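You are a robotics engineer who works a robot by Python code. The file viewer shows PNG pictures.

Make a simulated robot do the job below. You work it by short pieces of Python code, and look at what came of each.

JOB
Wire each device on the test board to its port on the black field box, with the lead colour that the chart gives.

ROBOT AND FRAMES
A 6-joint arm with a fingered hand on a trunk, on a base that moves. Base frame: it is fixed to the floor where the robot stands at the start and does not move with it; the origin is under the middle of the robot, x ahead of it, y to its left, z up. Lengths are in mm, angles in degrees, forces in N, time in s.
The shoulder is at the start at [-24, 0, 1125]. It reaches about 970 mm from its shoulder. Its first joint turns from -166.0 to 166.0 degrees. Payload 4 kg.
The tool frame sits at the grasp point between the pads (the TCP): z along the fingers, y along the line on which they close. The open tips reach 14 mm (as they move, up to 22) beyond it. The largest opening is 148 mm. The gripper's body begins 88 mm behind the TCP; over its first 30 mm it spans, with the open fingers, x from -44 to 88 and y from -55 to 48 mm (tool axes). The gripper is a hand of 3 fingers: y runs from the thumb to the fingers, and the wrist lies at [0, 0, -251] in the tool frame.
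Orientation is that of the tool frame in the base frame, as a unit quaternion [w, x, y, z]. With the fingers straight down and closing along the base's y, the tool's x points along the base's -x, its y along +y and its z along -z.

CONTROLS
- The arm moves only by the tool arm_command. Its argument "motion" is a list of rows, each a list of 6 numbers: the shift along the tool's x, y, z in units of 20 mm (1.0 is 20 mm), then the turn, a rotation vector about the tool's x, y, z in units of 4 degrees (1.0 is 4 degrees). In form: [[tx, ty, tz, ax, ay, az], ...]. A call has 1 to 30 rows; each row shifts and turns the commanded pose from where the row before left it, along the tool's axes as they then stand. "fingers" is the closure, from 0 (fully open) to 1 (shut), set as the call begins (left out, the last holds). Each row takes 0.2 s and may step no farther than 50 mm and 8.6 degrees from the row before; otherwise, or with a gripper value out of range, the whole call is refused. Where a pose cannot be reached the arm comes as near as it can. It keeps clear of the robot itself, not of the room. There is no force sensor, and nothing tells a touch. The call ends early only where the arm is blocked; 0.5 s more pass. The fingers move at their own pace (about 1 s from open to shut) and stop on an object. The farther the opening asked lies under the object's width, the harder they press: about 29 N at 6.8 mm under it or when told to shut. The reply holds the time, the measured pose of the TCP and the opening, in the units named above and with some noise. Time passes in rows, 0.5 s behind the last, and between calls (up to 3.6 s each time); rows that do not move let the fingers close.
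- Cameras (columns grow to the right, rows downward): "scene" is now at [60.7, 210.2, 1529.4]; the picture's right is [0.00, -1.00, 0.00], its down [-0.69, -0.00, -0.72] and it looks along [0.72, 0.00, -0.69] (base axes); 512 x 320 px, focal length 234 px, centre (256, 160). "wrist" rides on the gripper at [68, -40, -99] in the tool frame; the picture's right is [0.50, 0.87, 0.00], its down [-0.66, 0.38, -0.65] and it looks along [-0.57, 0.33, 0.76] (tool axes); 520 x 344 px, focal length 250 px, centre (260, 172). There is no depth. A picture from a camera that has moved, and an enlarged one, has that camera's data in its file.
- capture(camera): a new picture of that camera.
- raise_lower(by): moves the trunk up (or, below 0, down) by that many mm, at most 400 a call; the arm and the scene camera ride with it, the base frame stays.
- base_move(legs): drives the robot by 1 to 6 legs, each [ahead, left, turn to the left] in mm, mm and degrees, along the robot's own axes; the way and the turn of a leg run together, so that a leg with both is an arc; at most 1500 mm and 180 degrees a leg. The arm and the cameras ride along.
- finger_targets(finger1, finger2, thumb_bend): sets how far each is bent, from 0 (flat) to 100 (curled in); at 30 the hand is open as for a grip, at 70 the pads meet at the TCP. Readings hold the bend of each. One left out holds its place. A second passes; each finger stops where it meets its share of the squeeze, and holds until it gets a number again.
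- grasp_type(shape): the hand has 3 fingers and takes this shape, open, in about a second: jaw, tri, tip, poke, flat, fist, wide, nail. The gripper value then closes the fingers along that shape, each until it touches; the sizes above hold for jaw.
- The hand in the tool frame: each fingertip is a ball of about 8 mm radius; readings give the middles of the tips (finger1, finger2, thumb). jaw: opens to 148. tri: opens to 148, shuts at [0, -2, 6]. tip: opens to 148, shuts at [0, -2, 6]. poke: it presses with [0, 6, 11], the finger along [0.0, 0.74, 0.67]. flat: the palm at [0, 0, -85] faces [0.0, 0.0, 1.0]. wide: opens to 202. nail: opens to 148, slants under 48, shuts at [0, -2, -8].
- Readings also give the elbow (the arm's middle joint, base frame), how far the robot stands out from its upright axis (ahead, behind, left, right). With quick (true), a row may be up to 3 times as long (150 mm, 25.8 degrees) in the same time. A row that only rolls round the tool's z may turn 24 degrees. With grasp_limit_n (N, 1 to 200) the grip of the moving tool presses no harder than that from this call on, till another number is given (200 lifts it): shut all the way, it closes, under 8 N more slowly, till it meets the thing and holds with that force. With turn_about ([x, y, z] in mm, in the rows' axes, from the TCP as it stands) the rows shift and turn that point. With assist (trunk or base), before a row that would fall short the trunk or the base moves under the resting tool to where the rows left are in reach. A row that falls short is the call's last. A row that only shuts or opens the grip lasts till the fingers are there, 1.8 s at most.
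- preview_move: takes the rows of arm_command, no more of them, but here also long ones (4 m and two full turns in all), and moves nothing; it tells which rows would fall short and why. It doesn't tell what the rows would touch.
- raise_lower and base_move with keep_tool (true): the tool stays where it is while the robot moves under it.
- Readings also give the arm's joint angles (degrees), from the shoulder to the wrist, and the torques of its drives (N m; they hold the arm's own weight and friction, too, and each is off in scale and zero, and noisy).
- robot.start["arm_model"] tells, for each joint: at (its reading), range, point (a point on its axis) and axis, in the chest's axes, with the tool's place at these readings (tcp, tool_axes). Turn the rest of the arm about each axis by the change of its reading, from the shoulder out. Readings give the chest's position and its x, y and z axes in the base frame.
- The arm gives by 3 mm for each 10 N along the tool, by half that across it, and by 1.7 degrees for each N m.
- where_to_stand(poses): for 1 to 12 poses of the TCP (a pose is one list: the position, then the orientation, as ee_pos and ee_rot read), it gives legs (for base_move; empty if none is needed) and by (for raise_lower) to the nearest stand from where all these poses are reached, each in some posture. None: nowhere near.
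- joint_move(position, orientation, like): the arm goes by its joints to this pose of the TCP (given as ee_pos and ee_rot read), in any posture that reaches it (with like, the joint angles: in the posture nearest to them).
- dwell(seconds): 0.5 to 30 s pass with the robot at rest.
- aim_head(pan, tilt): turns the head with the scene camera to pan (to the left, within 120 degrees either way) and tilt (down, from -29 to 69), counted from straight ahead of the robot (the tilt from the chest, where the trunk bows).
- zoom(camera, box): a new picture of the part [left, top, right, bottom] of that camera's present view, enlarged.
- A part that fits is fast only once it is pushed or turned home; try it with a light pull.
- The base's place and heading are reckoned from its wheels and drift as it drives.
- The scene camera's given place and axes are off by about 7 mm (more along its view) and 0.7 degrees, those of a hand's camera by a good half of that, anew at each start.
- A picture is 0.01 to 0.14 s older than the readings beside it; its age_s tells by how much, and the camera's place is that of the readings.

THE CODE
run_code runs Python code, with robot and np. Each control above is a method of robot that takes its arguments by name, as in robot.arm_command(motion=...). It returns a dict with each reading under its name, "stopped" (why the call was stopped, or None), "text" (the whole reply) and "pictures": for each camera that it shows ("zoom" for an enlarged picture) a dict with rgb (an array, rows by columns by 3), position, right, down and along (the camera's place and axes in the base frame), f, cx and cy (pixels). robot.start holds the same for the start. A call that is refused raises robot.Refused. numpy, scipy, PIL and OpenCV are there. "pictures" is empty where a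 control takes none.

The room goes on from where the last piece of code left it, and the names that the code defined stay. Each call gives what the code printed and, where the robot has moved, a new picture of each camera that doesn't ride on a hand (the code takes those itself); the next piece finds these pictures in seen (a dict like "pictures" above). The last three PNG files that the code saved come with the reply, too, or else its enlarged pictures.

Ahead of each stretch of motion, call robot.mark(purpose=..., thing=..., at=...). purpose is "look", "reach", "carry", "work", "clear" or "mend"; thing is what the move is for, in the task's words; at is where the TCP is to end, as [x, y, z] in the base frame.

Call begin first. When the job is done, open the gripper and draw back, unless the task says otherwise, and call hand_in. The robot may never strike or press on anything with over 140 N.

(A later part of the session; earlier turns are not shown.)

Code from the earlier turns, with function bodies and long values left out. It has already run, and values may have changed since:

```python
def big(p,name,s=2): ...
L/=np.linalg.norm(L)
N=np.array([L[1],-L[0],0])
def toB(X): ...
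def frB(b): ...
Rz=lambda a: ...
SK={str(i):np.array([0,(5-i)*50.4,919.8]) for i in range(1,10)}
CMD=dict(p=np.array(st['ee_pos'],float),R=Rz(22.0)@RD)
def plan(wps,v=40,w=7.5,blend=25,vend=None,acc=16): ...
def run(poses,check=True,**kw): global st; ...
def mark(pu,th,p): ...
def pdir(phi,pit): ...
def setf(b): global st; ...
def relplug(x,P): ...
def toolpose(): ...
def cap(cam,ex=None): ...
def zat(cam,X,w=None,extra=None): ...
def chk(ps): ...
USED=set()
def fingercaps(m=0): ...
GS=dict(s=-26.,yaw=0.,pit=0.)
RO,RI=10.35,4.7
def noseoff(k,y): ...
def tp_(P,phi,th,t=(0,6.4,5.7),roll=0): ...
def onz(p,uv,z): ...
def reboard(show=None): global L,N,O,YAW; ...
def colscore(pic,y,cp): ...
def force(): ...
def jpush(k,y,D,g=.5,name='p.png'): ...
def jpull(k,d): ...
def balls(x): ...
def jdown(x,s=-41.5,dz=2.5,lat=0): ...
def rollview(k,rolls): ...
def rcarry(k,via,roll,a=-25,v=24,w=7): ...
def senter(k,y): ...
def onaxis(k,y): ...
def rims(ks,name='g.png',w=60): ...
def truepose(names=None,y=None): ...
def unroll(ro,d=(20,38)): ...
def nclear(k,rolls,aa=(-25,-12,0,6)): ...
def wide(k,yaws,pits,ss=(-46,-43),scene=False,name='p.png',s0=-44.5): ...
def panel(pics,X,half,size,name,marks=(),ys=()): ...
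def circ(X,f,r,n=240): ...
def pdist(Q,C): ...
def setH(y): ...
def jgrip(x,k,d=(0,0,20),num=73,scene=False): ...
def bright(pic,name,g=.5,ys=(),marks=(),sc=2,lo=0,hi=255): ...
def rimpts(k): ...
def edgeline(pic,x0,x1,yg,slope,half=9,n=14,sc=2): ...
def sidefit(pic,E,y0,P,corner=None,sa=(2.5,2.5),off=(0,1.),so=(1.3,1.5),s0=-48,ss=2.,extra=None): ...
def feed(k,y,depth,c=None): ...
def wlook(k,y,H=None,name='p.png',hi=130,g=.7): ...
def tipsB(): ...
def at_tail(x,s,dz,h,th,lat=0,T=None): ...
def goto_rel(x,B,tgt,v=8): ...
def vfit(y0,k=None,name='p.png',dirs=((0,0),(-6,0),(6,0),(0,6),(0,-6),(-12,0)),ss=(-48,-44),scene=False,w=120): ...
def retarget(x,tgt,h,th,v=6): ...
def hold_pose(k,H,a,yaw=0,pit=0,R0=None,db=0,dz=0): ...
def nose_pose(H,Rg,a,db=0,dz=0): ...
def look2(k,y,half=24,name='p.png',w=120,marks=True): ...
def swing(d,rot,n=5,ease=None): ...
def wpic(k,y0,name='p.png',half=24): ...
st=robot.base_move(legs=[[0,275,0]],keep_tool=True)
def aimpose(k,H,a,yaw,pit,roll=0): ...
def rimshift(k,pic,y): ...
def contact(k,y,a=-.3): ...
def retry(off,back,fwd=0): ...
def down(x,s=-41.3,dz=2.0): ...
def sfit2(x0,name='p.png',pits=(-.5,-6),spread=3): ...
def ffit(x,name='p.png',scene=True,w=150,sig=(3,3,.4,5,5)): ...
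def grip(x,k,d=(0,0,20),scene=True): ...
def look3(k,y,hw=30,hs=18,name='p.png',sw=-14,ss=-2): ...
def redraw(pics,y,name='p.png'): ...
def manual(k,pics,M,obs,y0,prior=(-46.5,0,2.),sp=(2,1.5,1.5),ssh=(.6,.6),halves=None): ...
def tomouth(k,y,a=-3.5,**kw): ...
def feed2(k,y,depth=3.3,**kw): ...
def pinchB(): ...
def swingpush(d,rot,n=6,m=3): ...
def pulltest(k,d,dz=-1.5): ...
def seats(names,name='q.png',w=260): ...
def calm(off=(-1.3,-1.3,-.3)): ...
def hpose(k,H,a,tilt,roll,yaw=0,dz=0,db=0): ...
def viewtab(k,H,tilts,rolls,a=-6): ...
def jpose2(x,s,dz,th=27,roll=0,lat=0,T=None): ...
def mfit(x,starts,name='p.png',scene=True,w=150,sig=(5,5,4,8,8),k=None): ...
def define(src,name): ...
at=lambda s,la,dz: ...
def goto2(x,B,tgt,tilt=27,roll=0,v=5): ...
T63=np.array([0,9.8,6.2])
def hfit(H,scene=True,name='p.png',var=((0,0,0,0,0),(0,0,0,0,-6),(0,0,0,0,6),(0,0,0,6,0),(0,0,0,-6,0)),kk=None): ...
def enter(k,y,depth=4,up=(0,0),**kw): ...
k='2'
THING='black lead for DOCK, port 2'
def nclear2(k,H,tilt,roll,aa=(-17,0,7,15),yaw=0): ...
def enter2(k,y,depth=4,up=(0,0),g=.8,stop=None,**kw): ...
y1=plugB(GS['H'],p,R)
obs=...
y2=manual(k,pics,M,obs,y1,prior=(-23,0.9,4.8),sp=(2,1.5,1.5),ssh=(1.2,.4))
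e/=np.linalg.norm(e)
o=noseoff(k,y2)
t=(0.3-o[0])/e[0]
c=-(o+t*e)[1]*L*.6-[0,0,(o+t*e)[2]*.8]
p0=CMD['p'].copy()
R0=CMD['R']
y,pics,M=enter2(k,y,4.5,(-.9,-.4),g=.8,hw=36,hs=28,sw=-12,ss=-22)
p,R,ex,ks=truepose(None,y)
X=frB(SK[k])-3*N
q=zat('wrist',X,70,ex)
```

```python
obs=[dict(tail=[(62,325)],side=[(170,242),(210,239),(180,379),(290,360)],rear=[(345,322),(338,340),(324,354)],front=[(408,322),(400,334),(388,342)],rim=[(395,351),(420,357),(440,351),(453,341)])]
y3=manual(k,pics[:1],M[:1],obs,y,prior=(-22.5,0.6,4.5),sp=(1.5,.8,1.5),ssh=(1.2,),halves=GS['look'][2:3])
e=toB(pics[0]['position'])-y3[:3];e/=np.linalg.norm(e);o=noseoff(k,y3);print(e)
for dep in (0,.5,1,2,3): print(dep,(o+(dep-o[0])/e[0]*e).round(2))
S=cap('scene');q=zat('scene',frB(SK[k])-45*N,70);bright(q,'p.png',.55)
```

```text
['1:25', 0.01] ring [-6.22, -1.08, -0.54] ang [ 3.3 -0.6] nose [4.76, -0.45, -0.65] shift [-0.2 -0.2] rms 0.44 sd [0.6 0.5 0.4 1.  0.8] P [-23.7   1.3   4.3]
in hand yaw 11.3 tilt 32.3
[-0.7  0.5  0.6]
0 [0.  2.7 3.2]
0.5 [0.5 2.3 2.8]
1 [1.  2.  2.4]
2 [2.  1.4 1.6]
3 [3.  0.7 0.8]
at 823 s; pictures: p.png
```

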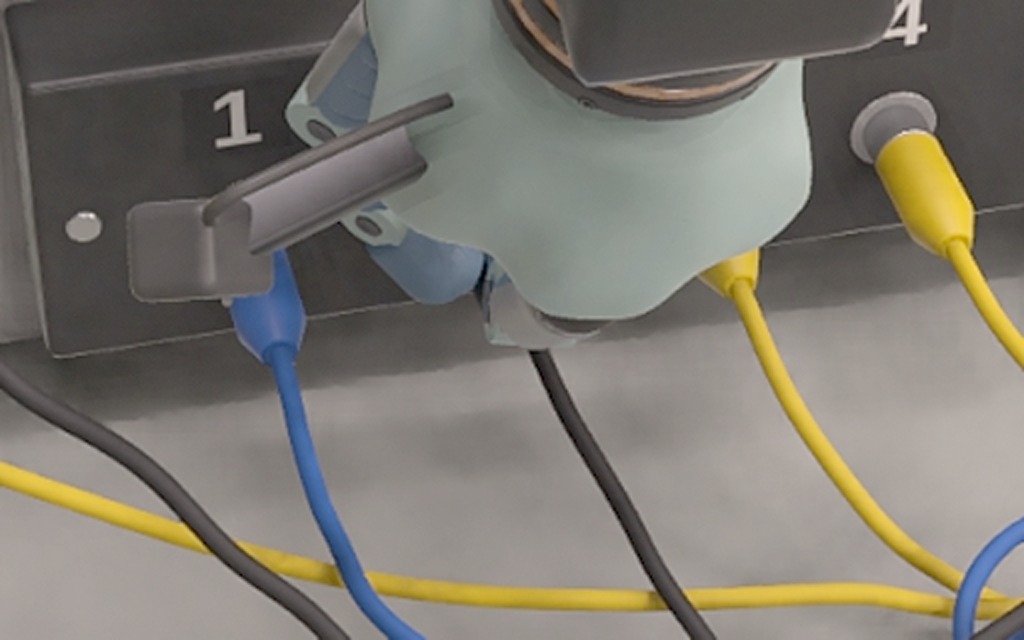

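```python
p0=CMD['p'].copy();R0=CMD['R']
run([(p0+d*N+e*(1.8*L+[0,0,-.3]),R0) for d,e in ((1.5,.7),(4.5,1),(7.5,1))]);print(st['fingertips'],st['bend'],'F',force(),pinchB())
y0=np.r_[SK[k]+[-4,0,0],0,0];pics,M=look3(k,y0,hw=36,hs=28,sw=-14,ss=-22)
```

```text
t 823.8 rows 3 at [-25.85, 158.63, 910.7] err [-2.47, -1.62, -0.8] [0.14, 0.22, -0.32] q [-4, 23, 87, 2, 28, 12]
[[9.8, -2.4, 0.8], [-15.0, -0.1, 2.3], [-0.1, 28.1, -40.3]] [72.0, 69.0, 100.0] F [6.4 0.5 0.2] [-25.8  -0.1   4.8]
['1:23', 0.0] ring [-4.0, 0.0, 0.0] [0. 0.] nose [7.0, 0.0, 0.0]
at 824 s; pictures: scene, p.png
```

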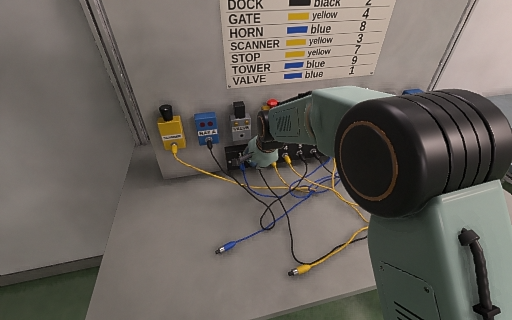

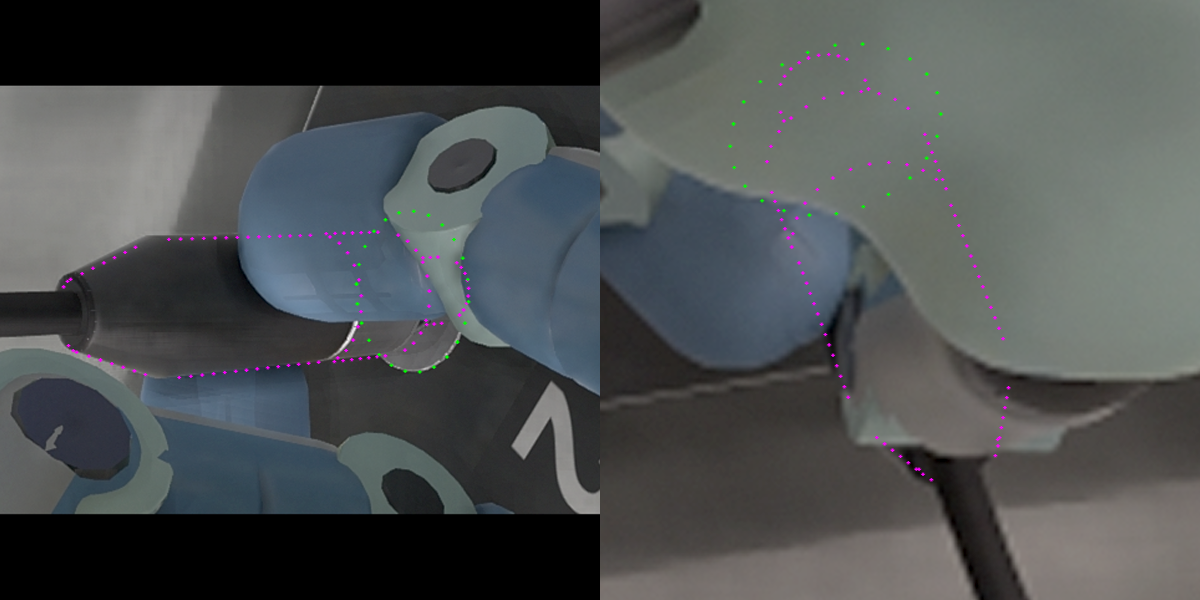

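```python
p0=CMD['p'].copy();R0=CMD['R']
run([(p0+d*N+e*(np.array([0,0,-1.2])-.3*L),R0) for d,e in ((3.5,.6),(7,1))]);print(st['fingertips'],st['bend'],'F',force(),pinchB())
y0=np.r_[SK[k]+[-.3,0,0],0,0];pics,M=look3(k,y0,hw=36,hs=28,sw=-14,ss=-26)
print('front',max(max(toB(c[0])[0],toB(c[1])[0])+c[2] for c in fingercaps(0)))
```

```text
t 824.5 rows 2 at [-18.86, 157.77, 909.1] err [-3.02, -2.48, -0.94] [0.19, 0.14, -0.2] q [-3, 24, 85, 2, 28, 12]
[[10.1, -4.5, -0.8], [-14.3, -0.8, 2.1], [-0.1, 28.1, -40.3]] [72.0, 70.0, 100.0] F [ 9.1  0.1 -0.8] [-20.8  -0.2   3.6]
['1:24', 0.0] ring [-0.3, 0.0, 0.0] [0. 0.] nose [10.7, 0.0, 0.0]
front 3.304349744724151
at 825 s; pictures: scene, p.png
```

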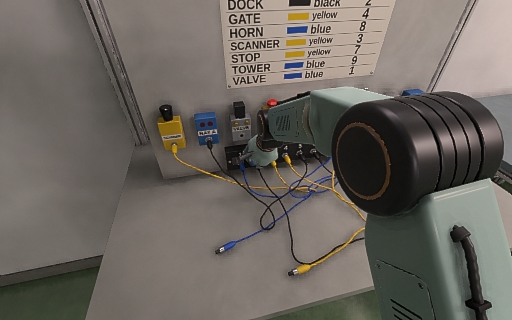

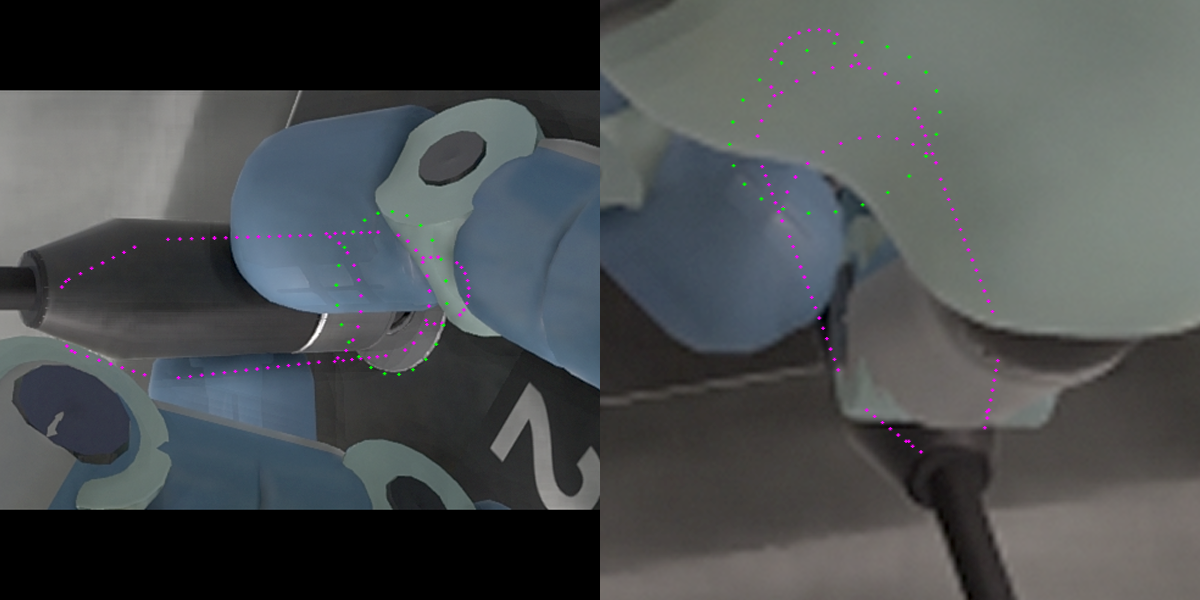

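```python
p0=CMD['p'].copy();R0=CMD['R']
run([(p0-d*N+[0,0,e],R0) for d,e in ((4.5,.8),(9,1.6))]);print(force())
setf([64,64,None]);print(force(),pinchB())
y0=np.r_[SK[k]+[-5,0,-.4],0,3];pics,M=look3(k,y0,hw=36,hs=28,sw=-14,ss=-26)
```

```text
t 825.3 rows 2 at [-23.75, 157.68, 909.8] err [1.36, -2.12, -1.74] [0.23, -0.08, -0.3] q [-4, 23, 87, 2, 27, 12]
[ 0.3  0.7 -0.5]
bend [64.0, 64.0, 100.0] tips [[18.2, 8.7, 6.6], [-17.0, 9.3, 5.5], [-0.1, 28.1, -40.3]] 
[ 0.3  0.1 -0.3] [-13.3   1.3   5.6]
['1:25', 0.01] ring [-5.0, 0.0, -0.4] [0. 3.] nose [5.98, 0.0, 0.18]
at 826 s; pictures: scene, p.png
```

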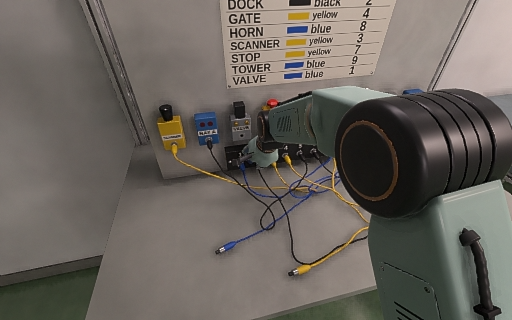

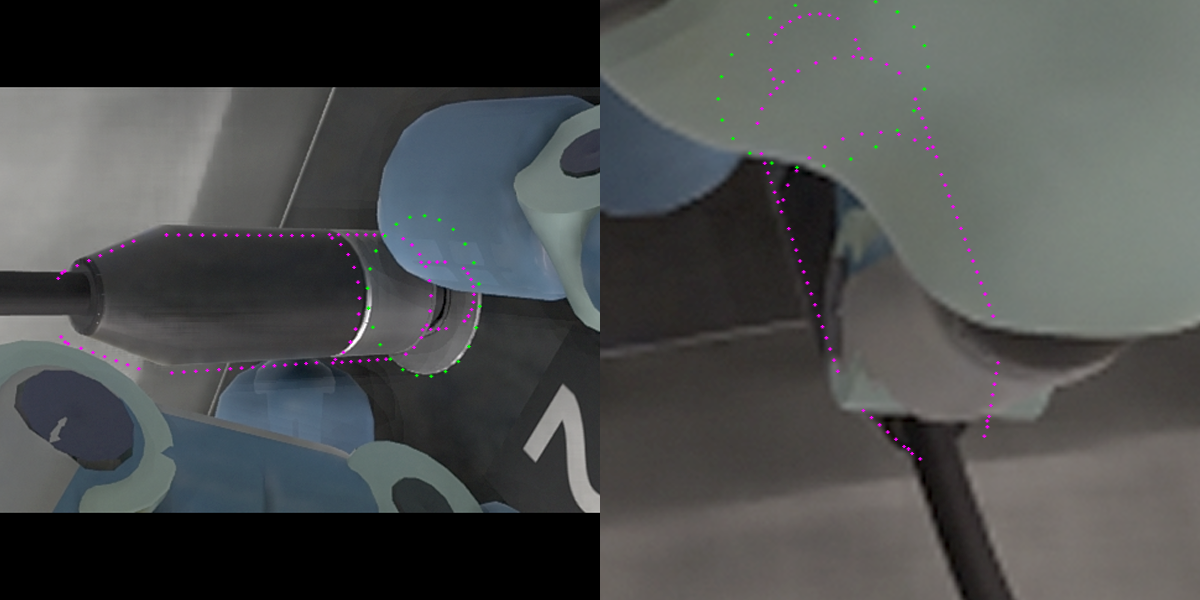

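```python
obs=[dict(tail=[(87,296)],side=[(190,225),(310,230),(190,365),(310,359)],rear=[(352,245),(368,280),(368,320),(350,350)],front=[(436,292),(432,320),(415,348)],rim=[(400,366),(430,375),(460,360),(478,320)]),
     dict(side=[(182,235),(215,335)])]
y=manual(k,pics,M,obs,np.r_[SK[k]+[-3.7,0,-.7],0,4],prior=(-10,1,7),sp=(10,10,10),ssh=(1.2,.5))
p,R,ex,ks=truepose(None,y)
e=toB(pics[0]['position'])-y[:3];e/=np.linalg.norm(e);o=noseoff(k,y);t=-(o[1:]@e[1:])/(e[1:]@e[1:]);print('slide',t);y[:3]+=.7*t*e
B=relplug(y,p+np.array(st['fingertips'])[:2]@R.T).mean(0);print(B,y[:3]-SK[k],toB(frB(y[:3])-30*pdir(*y[3:5]))-SK[k])
f=pdir(*y[3:5]);l=pdir(y[3]+90,0);d=np.stack([f,l,np.cross(f,l)],1)@(np.array([-27.5,0,.3])-B);print(d@Rz(YAW))
run(plan([(CMD['p']+(d@N)*N*.6,CMD['R']),(CMD['p']+d,CMD['R'])],v=8,blend=4));GS['tq']=np.array(st['joint torques'])
setf([66.5,66.5,None]);print(force(),pinchB())
pics,M=look3(k,y,hw=36,hs=28,sw=-14,ss=-26)
```

```text
['1:25', 0.01] ring [-3.51, -0.44, -1.25] ang [-2.4  1.5] nose [7.48, -0.9, -0.97] shift [ 0.1 -0.1 -0.2  0.1] rms 0.52 sd [0.6 0.4 0.5 0.6 0.8] P [-9.7  1.4  7.1]
in hand yaw 5.9 tilt 29.5
slide 1.7921107778571286
[-8.8  0.8  6.4] [-4.4  0.1 -0.5] [-34.3   1.4  -1.3]
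[-18.5  -0.   -6.6]
t 827.4 rows 3 at [-43.6, 157.88, 904.6] err [0.29, -2.08, -0.84] [0.17, -0.2, -0.16] q [-4, 21, 92, 2, 24, 12]
bend [66.0, 65.0, 100.0] tips [[12.8, 7.1, 5.9], [-14.8, 8.8, 6.2], [0.1, 27.7, -38.6]] 
[-0.4  0.2 -0.8] [-33.   -0.9  -0.8]
['1:25', 0.0] ring [-4.35, 0.14, -0.53] [-2.4  1.5] nose [6.63, -0.32, -0.25]
at 829 s; pictures: scene, p.png
```

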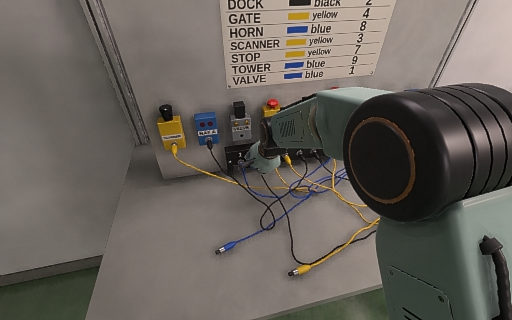

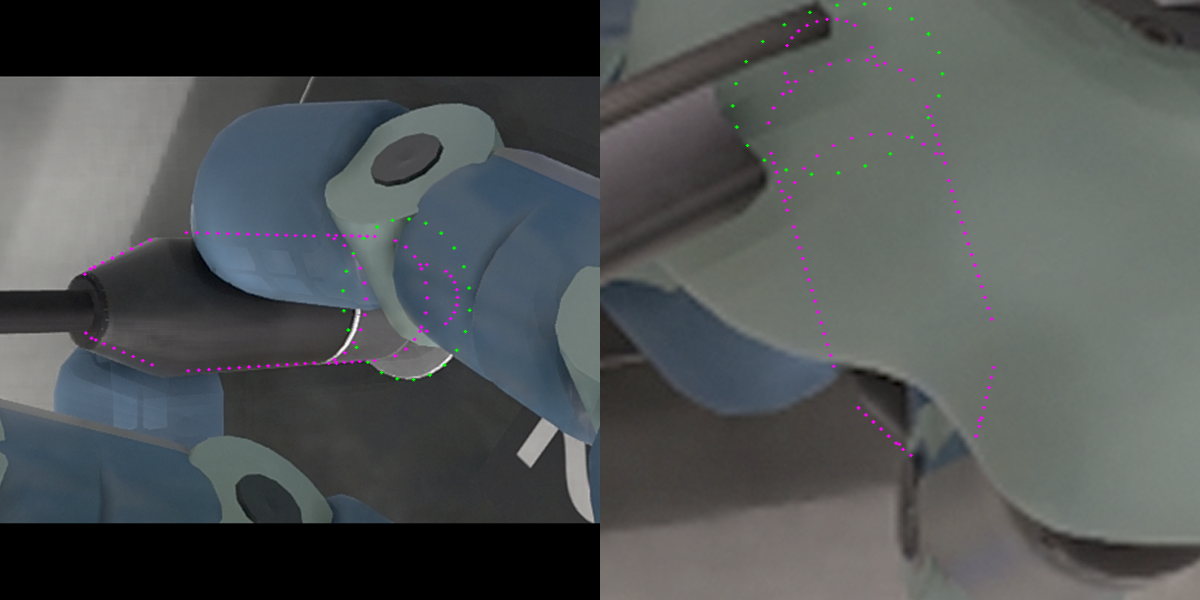

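```python
run([(CMD['p']+3.5*N+.4*L+[0,0,.5],CMD['R'])]);setf([100,100,None]);print(force(),pinchB())
p0=CMD['p'].copy();R0=CMD['R']
run([(p0+d*N,R0) for d in (4,9,14,18)]);print(st['fingertips'],st['bend'],'F',force(),pinchB())
y0=np.r_[SK[k]+[-.3,0,0],0,0];pics,M=look3(k,y0,hw=36,hs=28,sw=-14,ss=-26)
print('front',max(max(toB(c[0])[0],toB(c[1])[0])+c[2] for c in fingercaps(0)))
```

```text
t 829.1 rows 1 at [-40.7, 158.65, 903.5] err [-0.47, -1.69, -2.31] [0.17, 0.09, -0.21] q [-4, 21, 91, 2, 25, 12]
bend [68.0, 68.0, 100.0] tips [[13.2, 3.0, 4.3], [-12.9, 3.1, 4.2], [0.1, 27.7, -38.6]] 
[-3.2  0.7 -0.1] [-33.1   2.   -0.9]
t 831.6 rows 4 at [-26.24, 159.0, 903.8] err [-3.84, -1.31, -1.99] [0.22, 0.3, -0.29] q [-4, 23, 87, 2, 27, 12]
[[9.9, -4.9, 0.0], [-14.6, -2.0, 2.7], [0.1, 27.7, -38.6]] [72.0, 69.0, 100.0] F [ 9.3 -0.2  1.9] [-28.    0.5  -2.7]
['1:23', 0.0] ring [-0.3, 0.0, 0.0] [0. 0.] nose [10.7, 0.0, 0.0]
front -3.366786284480064
at 832 s; pictures: scene, p.png
```

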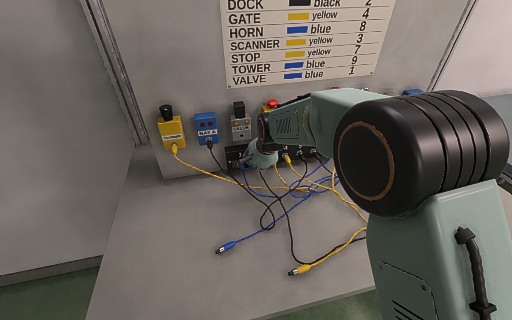

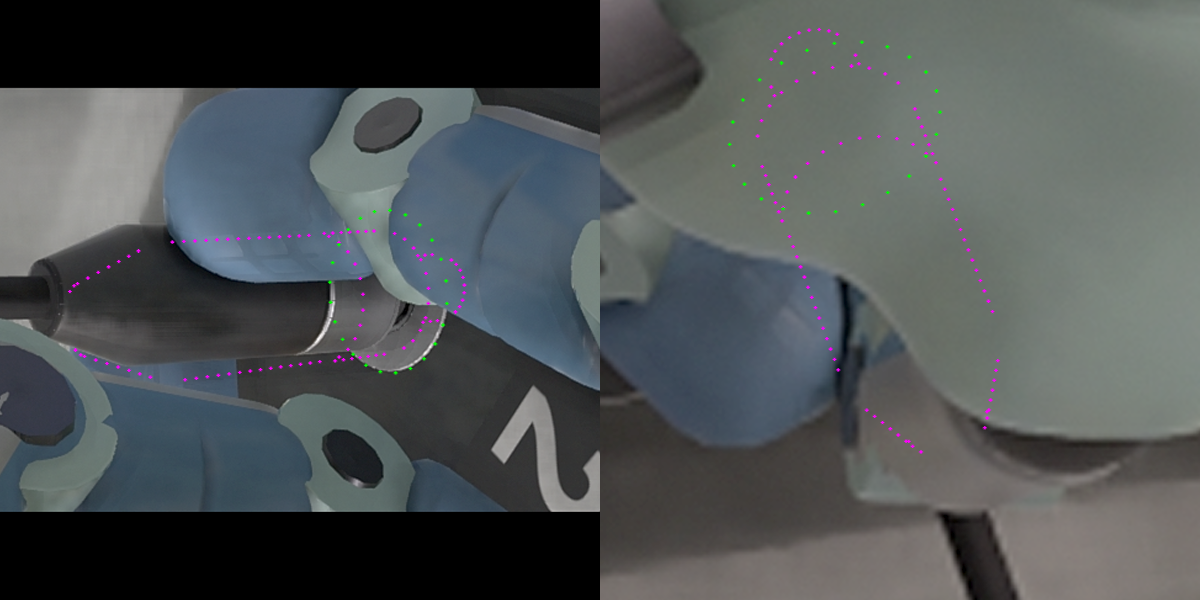

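```python
swingpush((5,0,2.8),(0,7,0),n=4,m=2);print(pinchB())
pics,M=look3(k,y0,hw=36,hs=28,sw=-14,ss=-26)
print('front',max(max(toB(c[0])[0],toB(c[1])[0])+c[2] for c in fingercaps(0)))
```

```text
t 832.8 rows 4 at [-20.42, 159.26, 906.4] err [-3.04, -1.19, -2.54] [-0.17, 0.7, -0.38] q [-4, 22, 93, -1, 17, 14]
[[9.3, -6.2, -0.3], [-15.0, -2.9, 3.3], [0.1, 27.7, -38.6]] [73.0, 69.0, 100.0] F [9.1 0.3 3.3]
[-23.2   0.5  -1.4]
['1:24', 0.0] ring [-0.3, 0.0, 0.0] [0. 0.] nose [10.7, 0.0, 0.0]
front -4.021947504857238
at 833 s; pictures: scene, p.png
```

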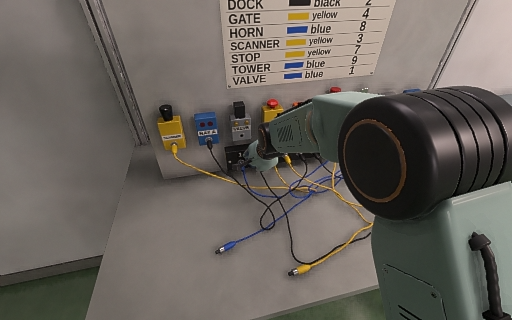

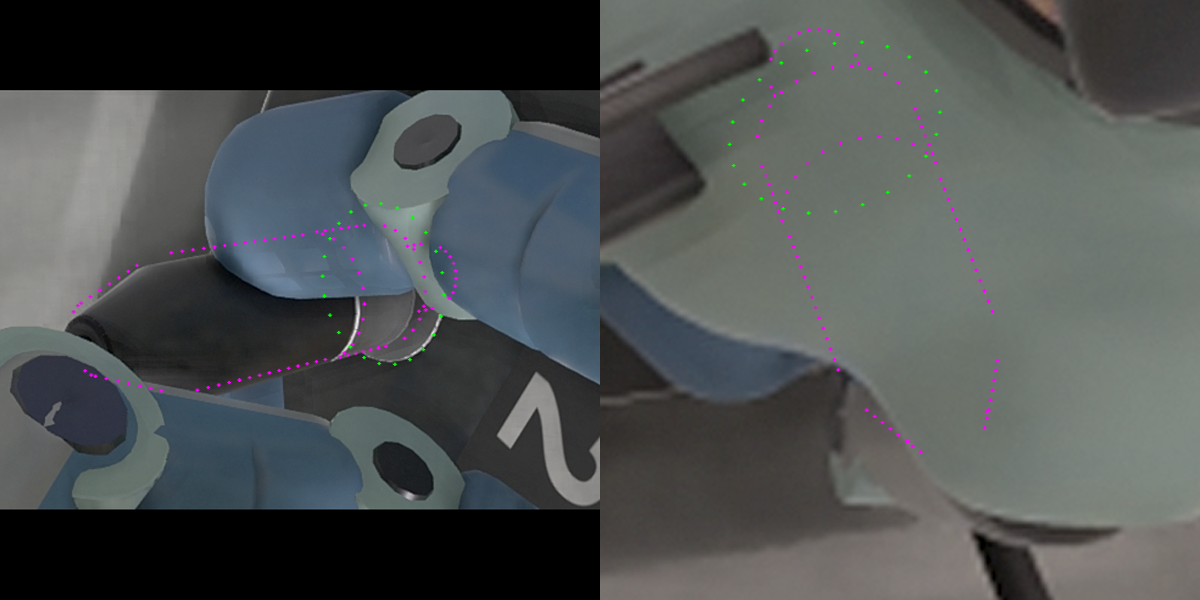

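```python
swingpush((5,.3,-1.2),(0,3,0),n=3,m=2);print(pinchB())
pics,M=look3(k,y0,hw=36,hs=28,sw=-14,ss=-26)
print('front',max(max(toB(c[0])[0],toB(c[1])[0])+c[2] for c in fingercaps(0)))
```

```text
t 833.7 rows 3 at [-15.87, 159.59, 905.6] err [-3.59, -0.72, -2.58] [-0.0, 0.64, -0.17] q [-4, 22, 95, 0, 12, 14]
[[9.5, -5.5, -0.4], [-15.0, -2.9, 3.3], [0.1, 27.7, -38.6]] [73.0, 69.0, 100.0] F [10.   1.4  2.8]
[-18.5   1.2  -2.5]
['1:24', 0.0] ring [-0.3, 0.0, 0.0] [0. 0.] nose [10.7, 0.0, 0.0]
front -1.8830763101413481
at 834 s; pictures: scene, p.png
```

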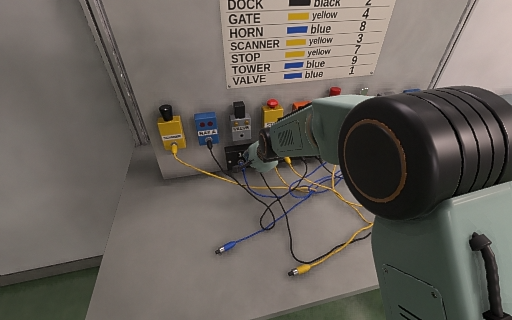

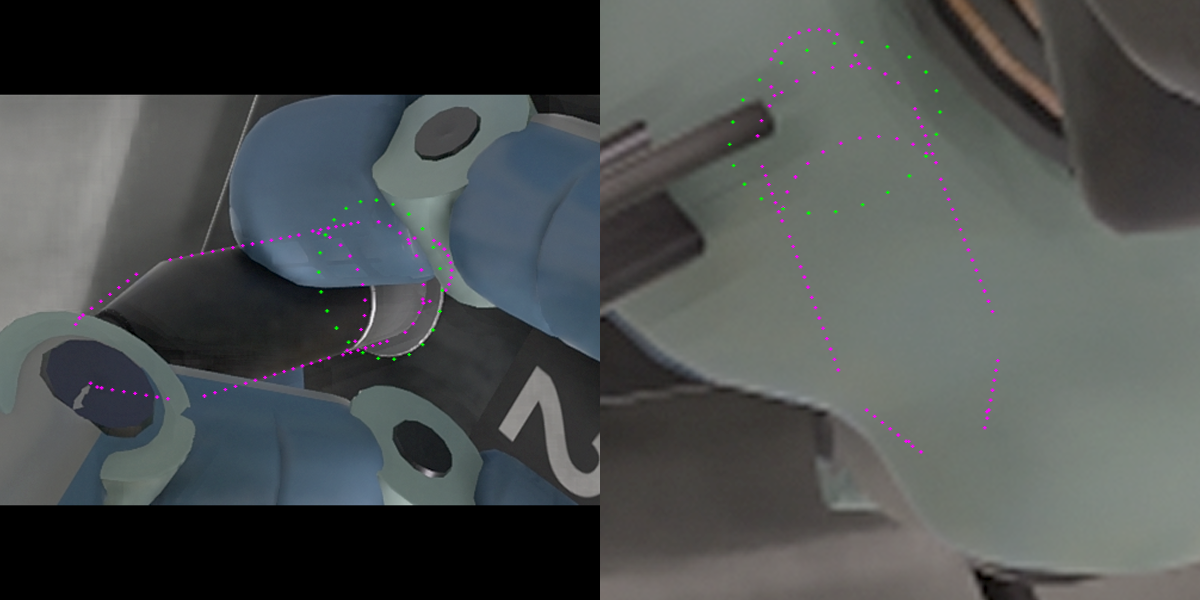

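```python
swing((-17,-.3,-.8),(0,-6,0),n=4);print(pinchB())
pics,M=look3(k,y0,hw=36,hs=28,sw=-14,ss=-26)
```

```text
t 835.0 rows 4 at [-25.77, 159.35, 904.3] err [3.42, -0.96, -2.64] [0.05, -0.09, -0.19] q [-4, 22, 92, 1, 19, 13]
[[10.0, 0.9, 2.7], [-14.0, 4.7, 5.8], [0.1, 27.7, -38.6]] [70.0, 67.0, 100.0] F [-6.  -0.6  3.1]
[-21.3  -0.2  -1.8]
['1:23', 0.01] ring [-0.3, 0.0, 0.0] [0. 0.] nose [10.7, 0.0, 0.0]
at 835 s; pictures: scene, p.png
```

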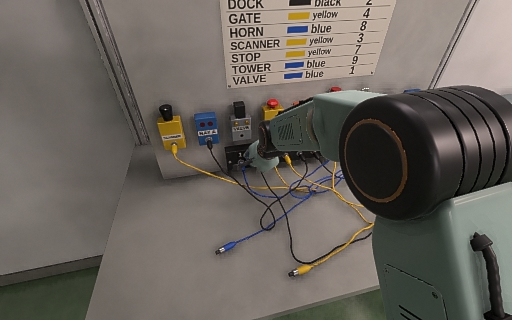

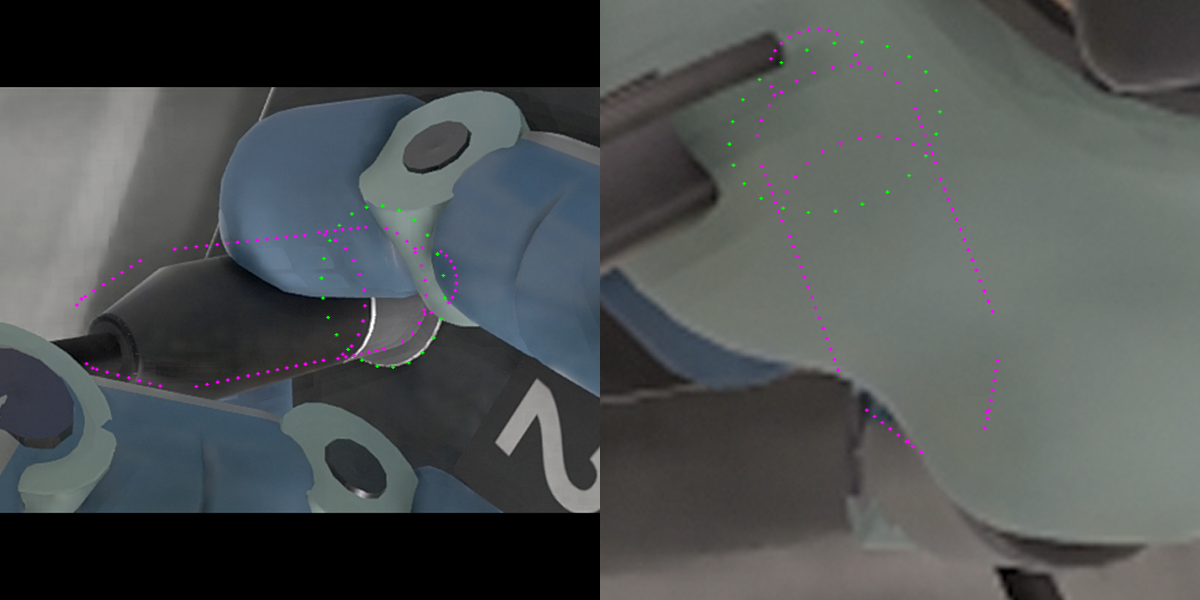

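```python
USED.add(k);mark('clear',THING,CMD['p']-30*N+[0,0,60])
setf([63.5,63.5,None]);print(force())
k='STOP';THING='yellow lead for STOP'
R0=CMD['R'];p0=CMD['p'].copy()
run(plan([(p0+[0,0,24]-3*L-5*N,R0),(p0+[0,0,65]-6*L-45*N,R0)],v=22,blend=10,vend=14))
Pw,Rw=tp_((-352,112,975),98,27,T63);mark('reach',THING,Pw)
ps=plan([tp_((-220,135,1005),40,27,T63,3),(Pw,Rw)],v=36,w=8,blend=40);chk(ps);run(ps)
big(cap('wrist'),'w.png')
z=robot.zoom(camera='scene',box=[190,130,440,290])['pictures']['zoom'];bright(z,'p.png',.6,sc=2)
```

```text
bend [63.0, 63.0, 100.0] tips [[18.5, 9.6, 4.5], [-18.8, 11.3, 5.6], [0.0, 27.9, -40.1]] 
[ 0.6  0.  -0. ]
t 837.7 rows 5 at [-74.59, 152.84, 969.7] err [0.48, -0.95, -2.33] [-0.05, 0.08, -0.3] q [-4, 11, 98, 1, 24, 13]
q min [-3, -5, 100, 5, 25, -131, 0] max [21, 9, 116, 35, 74, 6, 0]
t 841.4 rows 16 at [-349.57, 101.11, 976.7] err [0.07, 0.29, 0.79] [-0.21, 0.1, -0.18] q [21, -4, 116, 29, 74, -131]
at 841 s; pictures: scene, w.png, p.png
```

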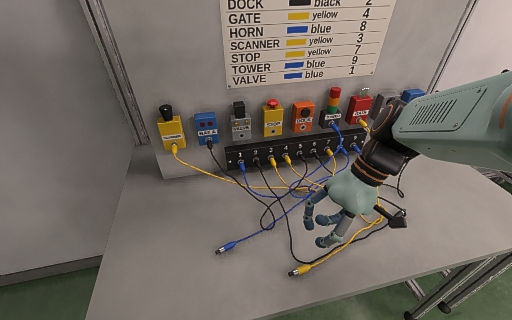

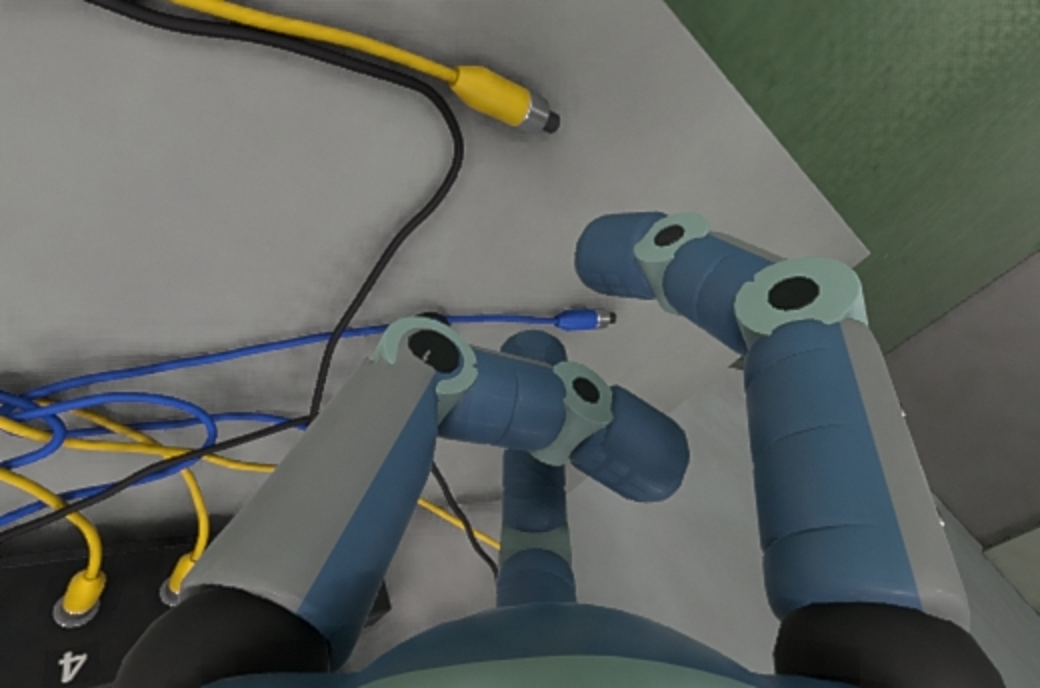

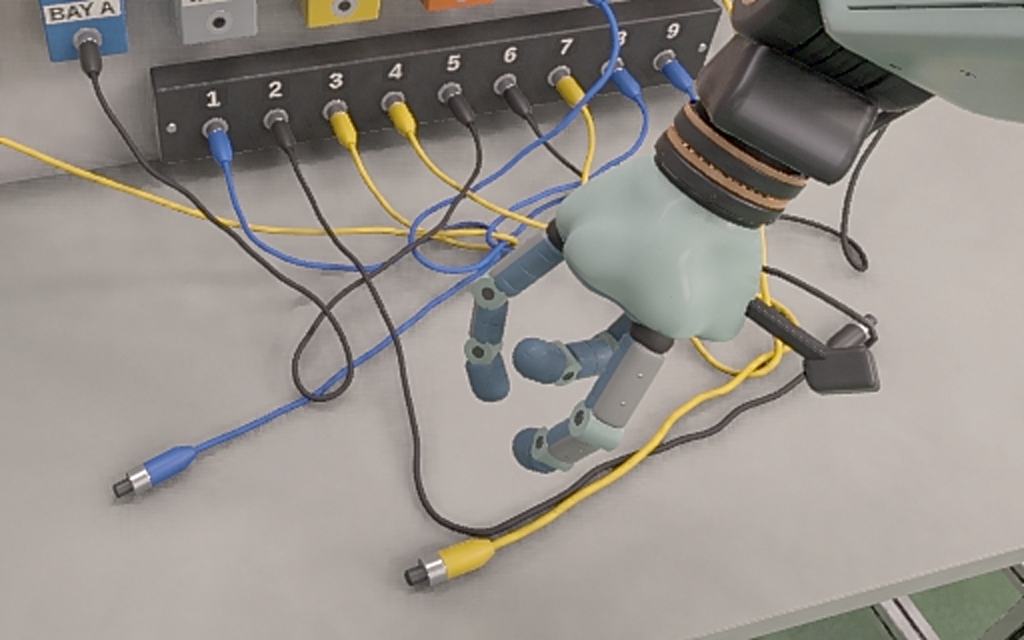

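```python
p,R,ex,ks=truepose();w=cap('wrist',ex);A=onz(w,(545/2,118/2),857.3);Bq=onz(w,(455/2,77/2),857.3);h=np.degrees(np.arctan2(*(A-Bq)[1::-1]));print(A,Bq,h)
x=sfit2((A[0],A[1],h),name='p1.png',pits=(-.5,),spread=5)
for uv in [(400,75),(435,97),(455,130),(457,165),(435,205)]:
    P=onz(w,(uv[0]/2,uv[1]/2),852.5);print(relplug(x,frB(P)).round(1))
x=np.r_[x[:2],857.3,x[3],-.4]
pg,Rg=jpose2(x,-24,3.3,27,0,T=T63);pg+=.9*N+.9*L
mark('reach',THING,pg)
ps=plan([(pg+[0,0,16],Rg)],v=25,w=5);chk(ps);run(ps);print(st['fingertips'],st['bend']);GS['tq']=np.array(st['joint torques'])
x=mfit(x,[x,x+[1,1,0,0,0],x+[-1,-1,0,0,0]],sig=(4,4,.5,3,.5));print(toB(CMD['p']))
```

```text
[-369.5  161.1  857.3] [-363.5  113.8  857.3] 97.20669132850705
[-368.5, 155.83, 857.25, 96.19, -0.71] [3338, 3337, 2294, 2292] tail [-363.75, 112.09, 857.8]
[-60.5  -9.8  -5.5]
[-43.9 -12.1  -5.3]
[-29.3 -21.6  -5.1]
[-20.4 -36.5  -5. ]
[-20.9 -59.5  -5. ]
q min [18, -4, 117, 29, 57, -137, 0] max [21, 2, 127, 34, 72, -132, 0]
t 842.9 rows 6 at [-362.44, 121.13, 876.5] err [0.88, -0.33, -0.81] [0.03, 0.17, -0.32] q [18, 2, 127, 34, 57, -137]
[[17.2, 10.2, 5.5], [-17.7, 10.9, 6.7], [0.0, 28.2, -38.3]] [63.0, 63.0, 100.0]
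[] [-368.85, 156.07, 858.12, 96.84, -0.28] [4147, 4147, 4145] balls [[-23.7, 15.3, 18.6], [-23.1, -19.7, 17.7]] hand-cmd [0.88, -0.33, -0.81]
[-363.8  121.4  877.8]
at 843 s; pictures: scene, p1.png, p.png
```

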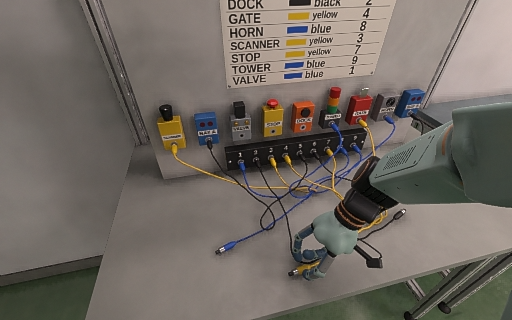

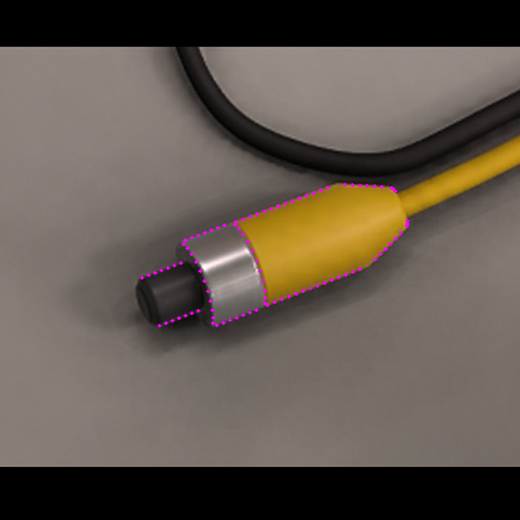

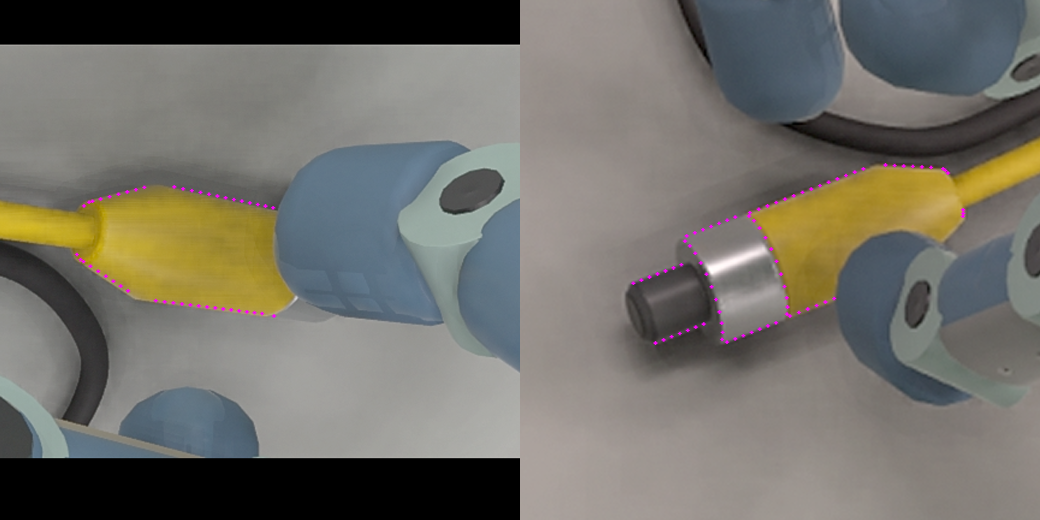

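```python
B=GS['B'].mean(0);zc=toB(CMD['p'])[2];f=pdir(x[3],0);l=pdir(x[3]+90,0);c0=CMD['p'].copy();R0=CMD['R']
at=lambda s,la,z:(c0+(s-B[0])*f+(la-B[1])*l+[0,0,z-zc],R0)
run(plan([at(-15,0,868),at(-15,0,863.2),at(-26,0,863.0)],v=7,blend=2));print(force(),st['fingertips'])
x3=mfit(x,[x,np.r_[x[:3]-3*f@Rz(YAW),x[3:]]],sig=(4,4,.6,3,1));print(toB(CMD['p']))
```

```text
t 844.3 rows 5 at [-365.93, 119.41, 861.2] err [-0.66, 0.06, -1.05] [0.06, 0.05, -0.24] q [18, 4, 128, 35, 54, -139]
[-0.9 -0.9  0.1] [[17.2, 10.2, 5.5], [-17.7, 10.9, 6.7], [0.0, 28.2, -38.3]]
[] [-368.5, 155.9, 857.17, 96.21, -0.03] [4595, 4595] balls [[-25.7, 19.0, 4.5], [-24.7, -15.9, 3.8]] hand-cmd [-0.66, 0.06, -1.05]
[-365.6  118.5  863. ]
at 844 s; pictures: scene, p.png
```

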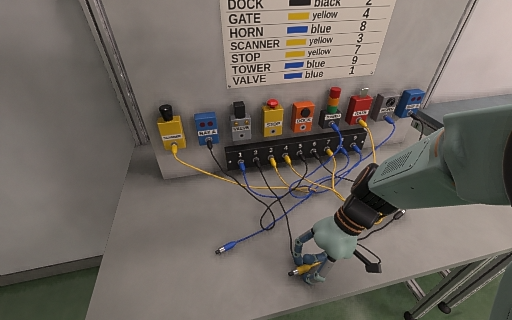

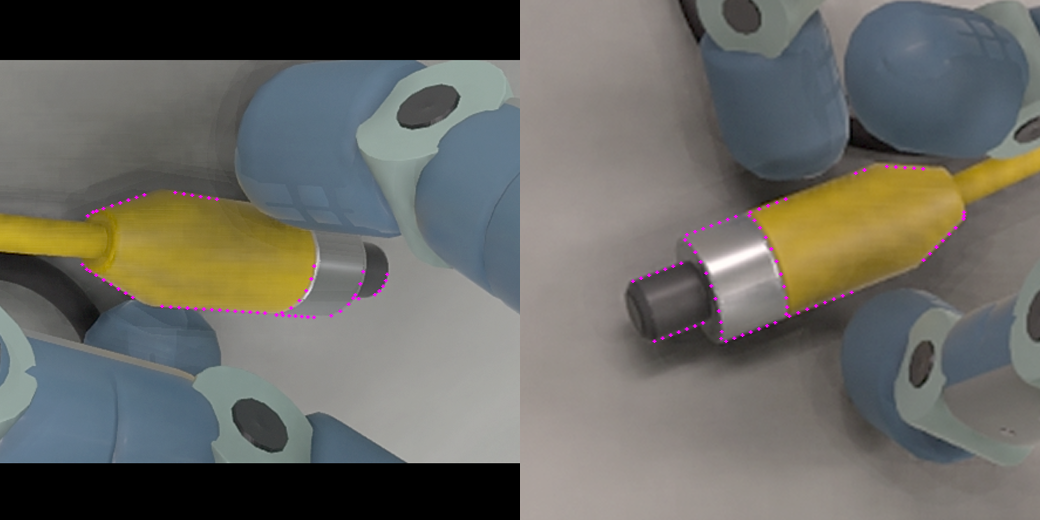

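```python
run([(CMD['p']-1.3*l-1*f+[0,0,-1.2],CMD['R'])]);print(force(),st['fingertips'])
setf([66.5,66.5,None]);print(force())
b=st['bend']
if abs(b[0]-b[1])<=1.01:
    setf([100,100,None]);print(force())
x4=mfit(x3,[np.r_[x3[:3]-d*f@Rz(YAW),x3[3],-1] for d in (1,4,7)],sig=(4,4,.8,4,2))
p,R=toolpose();H=((frB(x4[:3])-p)@R,pdir(x4[3],-2.5)@R);print(H)
viewtab(k,H,(22,26),(-12,-8,-4,0,4))
```

```text
t 845.0 rows 1 at [-365.12, 117.68, 860.9] err [-0.92, -0.06, -0.17] [-0.03, 0.18, -0.34] q [18, 4, 128, 35, 55, -139]
[-0.9 -1.3  1.1] [[18.8, 11.1, 6.4], [-17.7, 10.9, 6.7], [0.0, 28.2, -38.3]]
bend [69.0, 65.0, 100.0] tips [[12.8, 2.8, 2.9], [-13.9, 8.1, 5.9], [0.0, 28.2, -38.3]] 
[-1.1 -0.7 -4. ]
[] [-367.43, 152.55, 857.04, 100.33, -1.33] [474, 240, 30] balls [[-30.4, 15.5, 3.3], [-26.4, -11.6, 3.2]] hand-cmd [0.15, -0.23, 0.57]
(array([-0.2, 28.9, 20.8]), array([0.1, 0.9, 0.5]))
22 -12 [0, -2, -3, -5] [-4, 18, 74, -16, 55, 9] 0.0 front -28
22 -8 [2, 1, -1, -3] [-2, 18, 74, -11, 55, 5] 0.0 front -28
22 -4 [4, 3, 1, -1] [0, 18, 74, -5, 55, 2] 0.0 front -28
22 0 [3, 2, 1, 1] [2, 18, 74, 1, 55, -2] 0.0 front -28
22 4 [1, 0, 0, 2] [4, 18, 74, 7, 55, -5] 0.0 front -28
26 -12 [-5, -2, -4, -6] [-4, 16, 80, -18, 48, 10] 0.0 front -32
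26 -8 [-1, 0, -2, -4] [-2, 16, 80, -12, 48, 6] 0.0 front -32
26 -4 [4, 2, 1, -2] [0, 16, 79, -5, 47, 2] 0.0 front -32
26 0 [5, 3, 2, 0] [2, 16, 79, 1, 47, -2] 0.0 front -32
26 4 [3, 2, 1, 2] [4, 16, 79, 8, 48, -6] 0.0 front -32
at 846 s; pictures: scene, p.png
```

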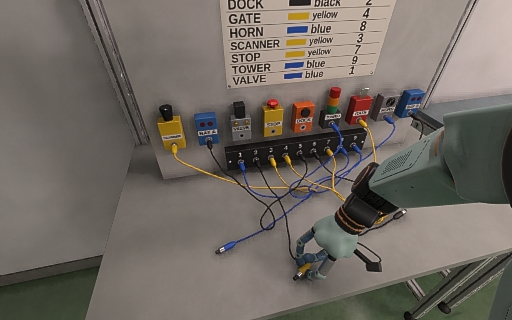

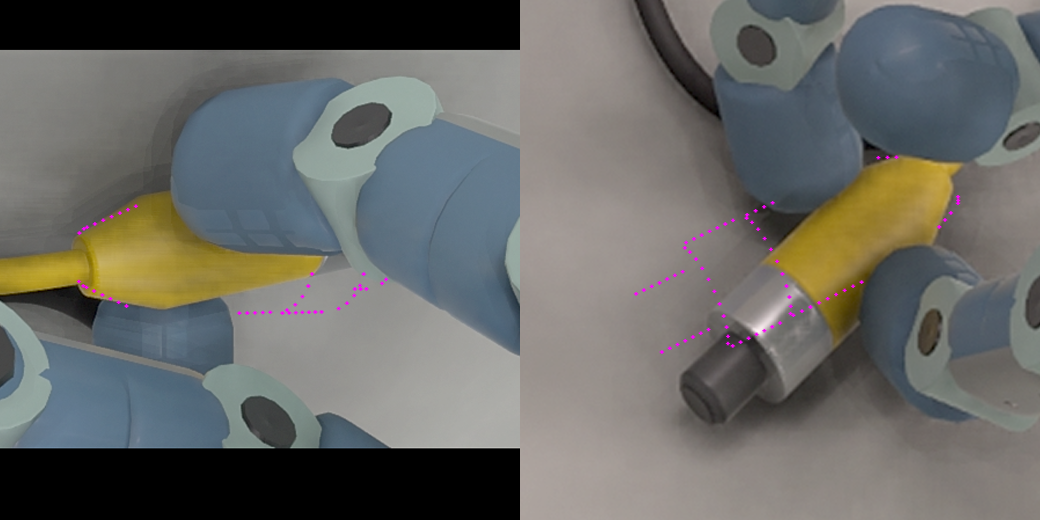

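```python
mark('mend',THING,CMD['p'])
run([(CMD['p']+[0,0,2.5],CMD['R'])]);setf([62.5,62.5,None]);print(force())
x=mfit(np.array([-376,150,857.3,110,-.4]),[[a,b,857.3,h,-.4] for a,b,h in ((-378,148,120),(-375,150,113),(-372,152,106),(-369,154,100),(-374,153,108),(-378,151,116))],sig=(6,6,.5,6,1))
bright(cap('wrist'),'w.png',.6)
```

```text
t 847.0 rows 1 at [-363.67, 118.07, 863.8] err [0.18, -0.25, 0.33] [-0.01, 0.06, -0.23] q [18, 4, 128, 35, 55, -139]
bend [62.0, 62.0, 100.0] tips [[20.4, 10.9, 6.3], [-20.1, 12.4, 4.9], [0.0, 27.6, -39.9]] 
[-0.8 -0.6  0.8]
[] [-374.12, 154.5, 858.67, 105.26, -0.77] [1690, 1679, 1448, 1170, 1041] balls [[-22.8, 18.0, 4.8], [-28.7, -22.1, 6.6]] hand-cmd [0.32, -0.23, 0.12]
at 849 s; pictures: scene, p.png, w.png
```

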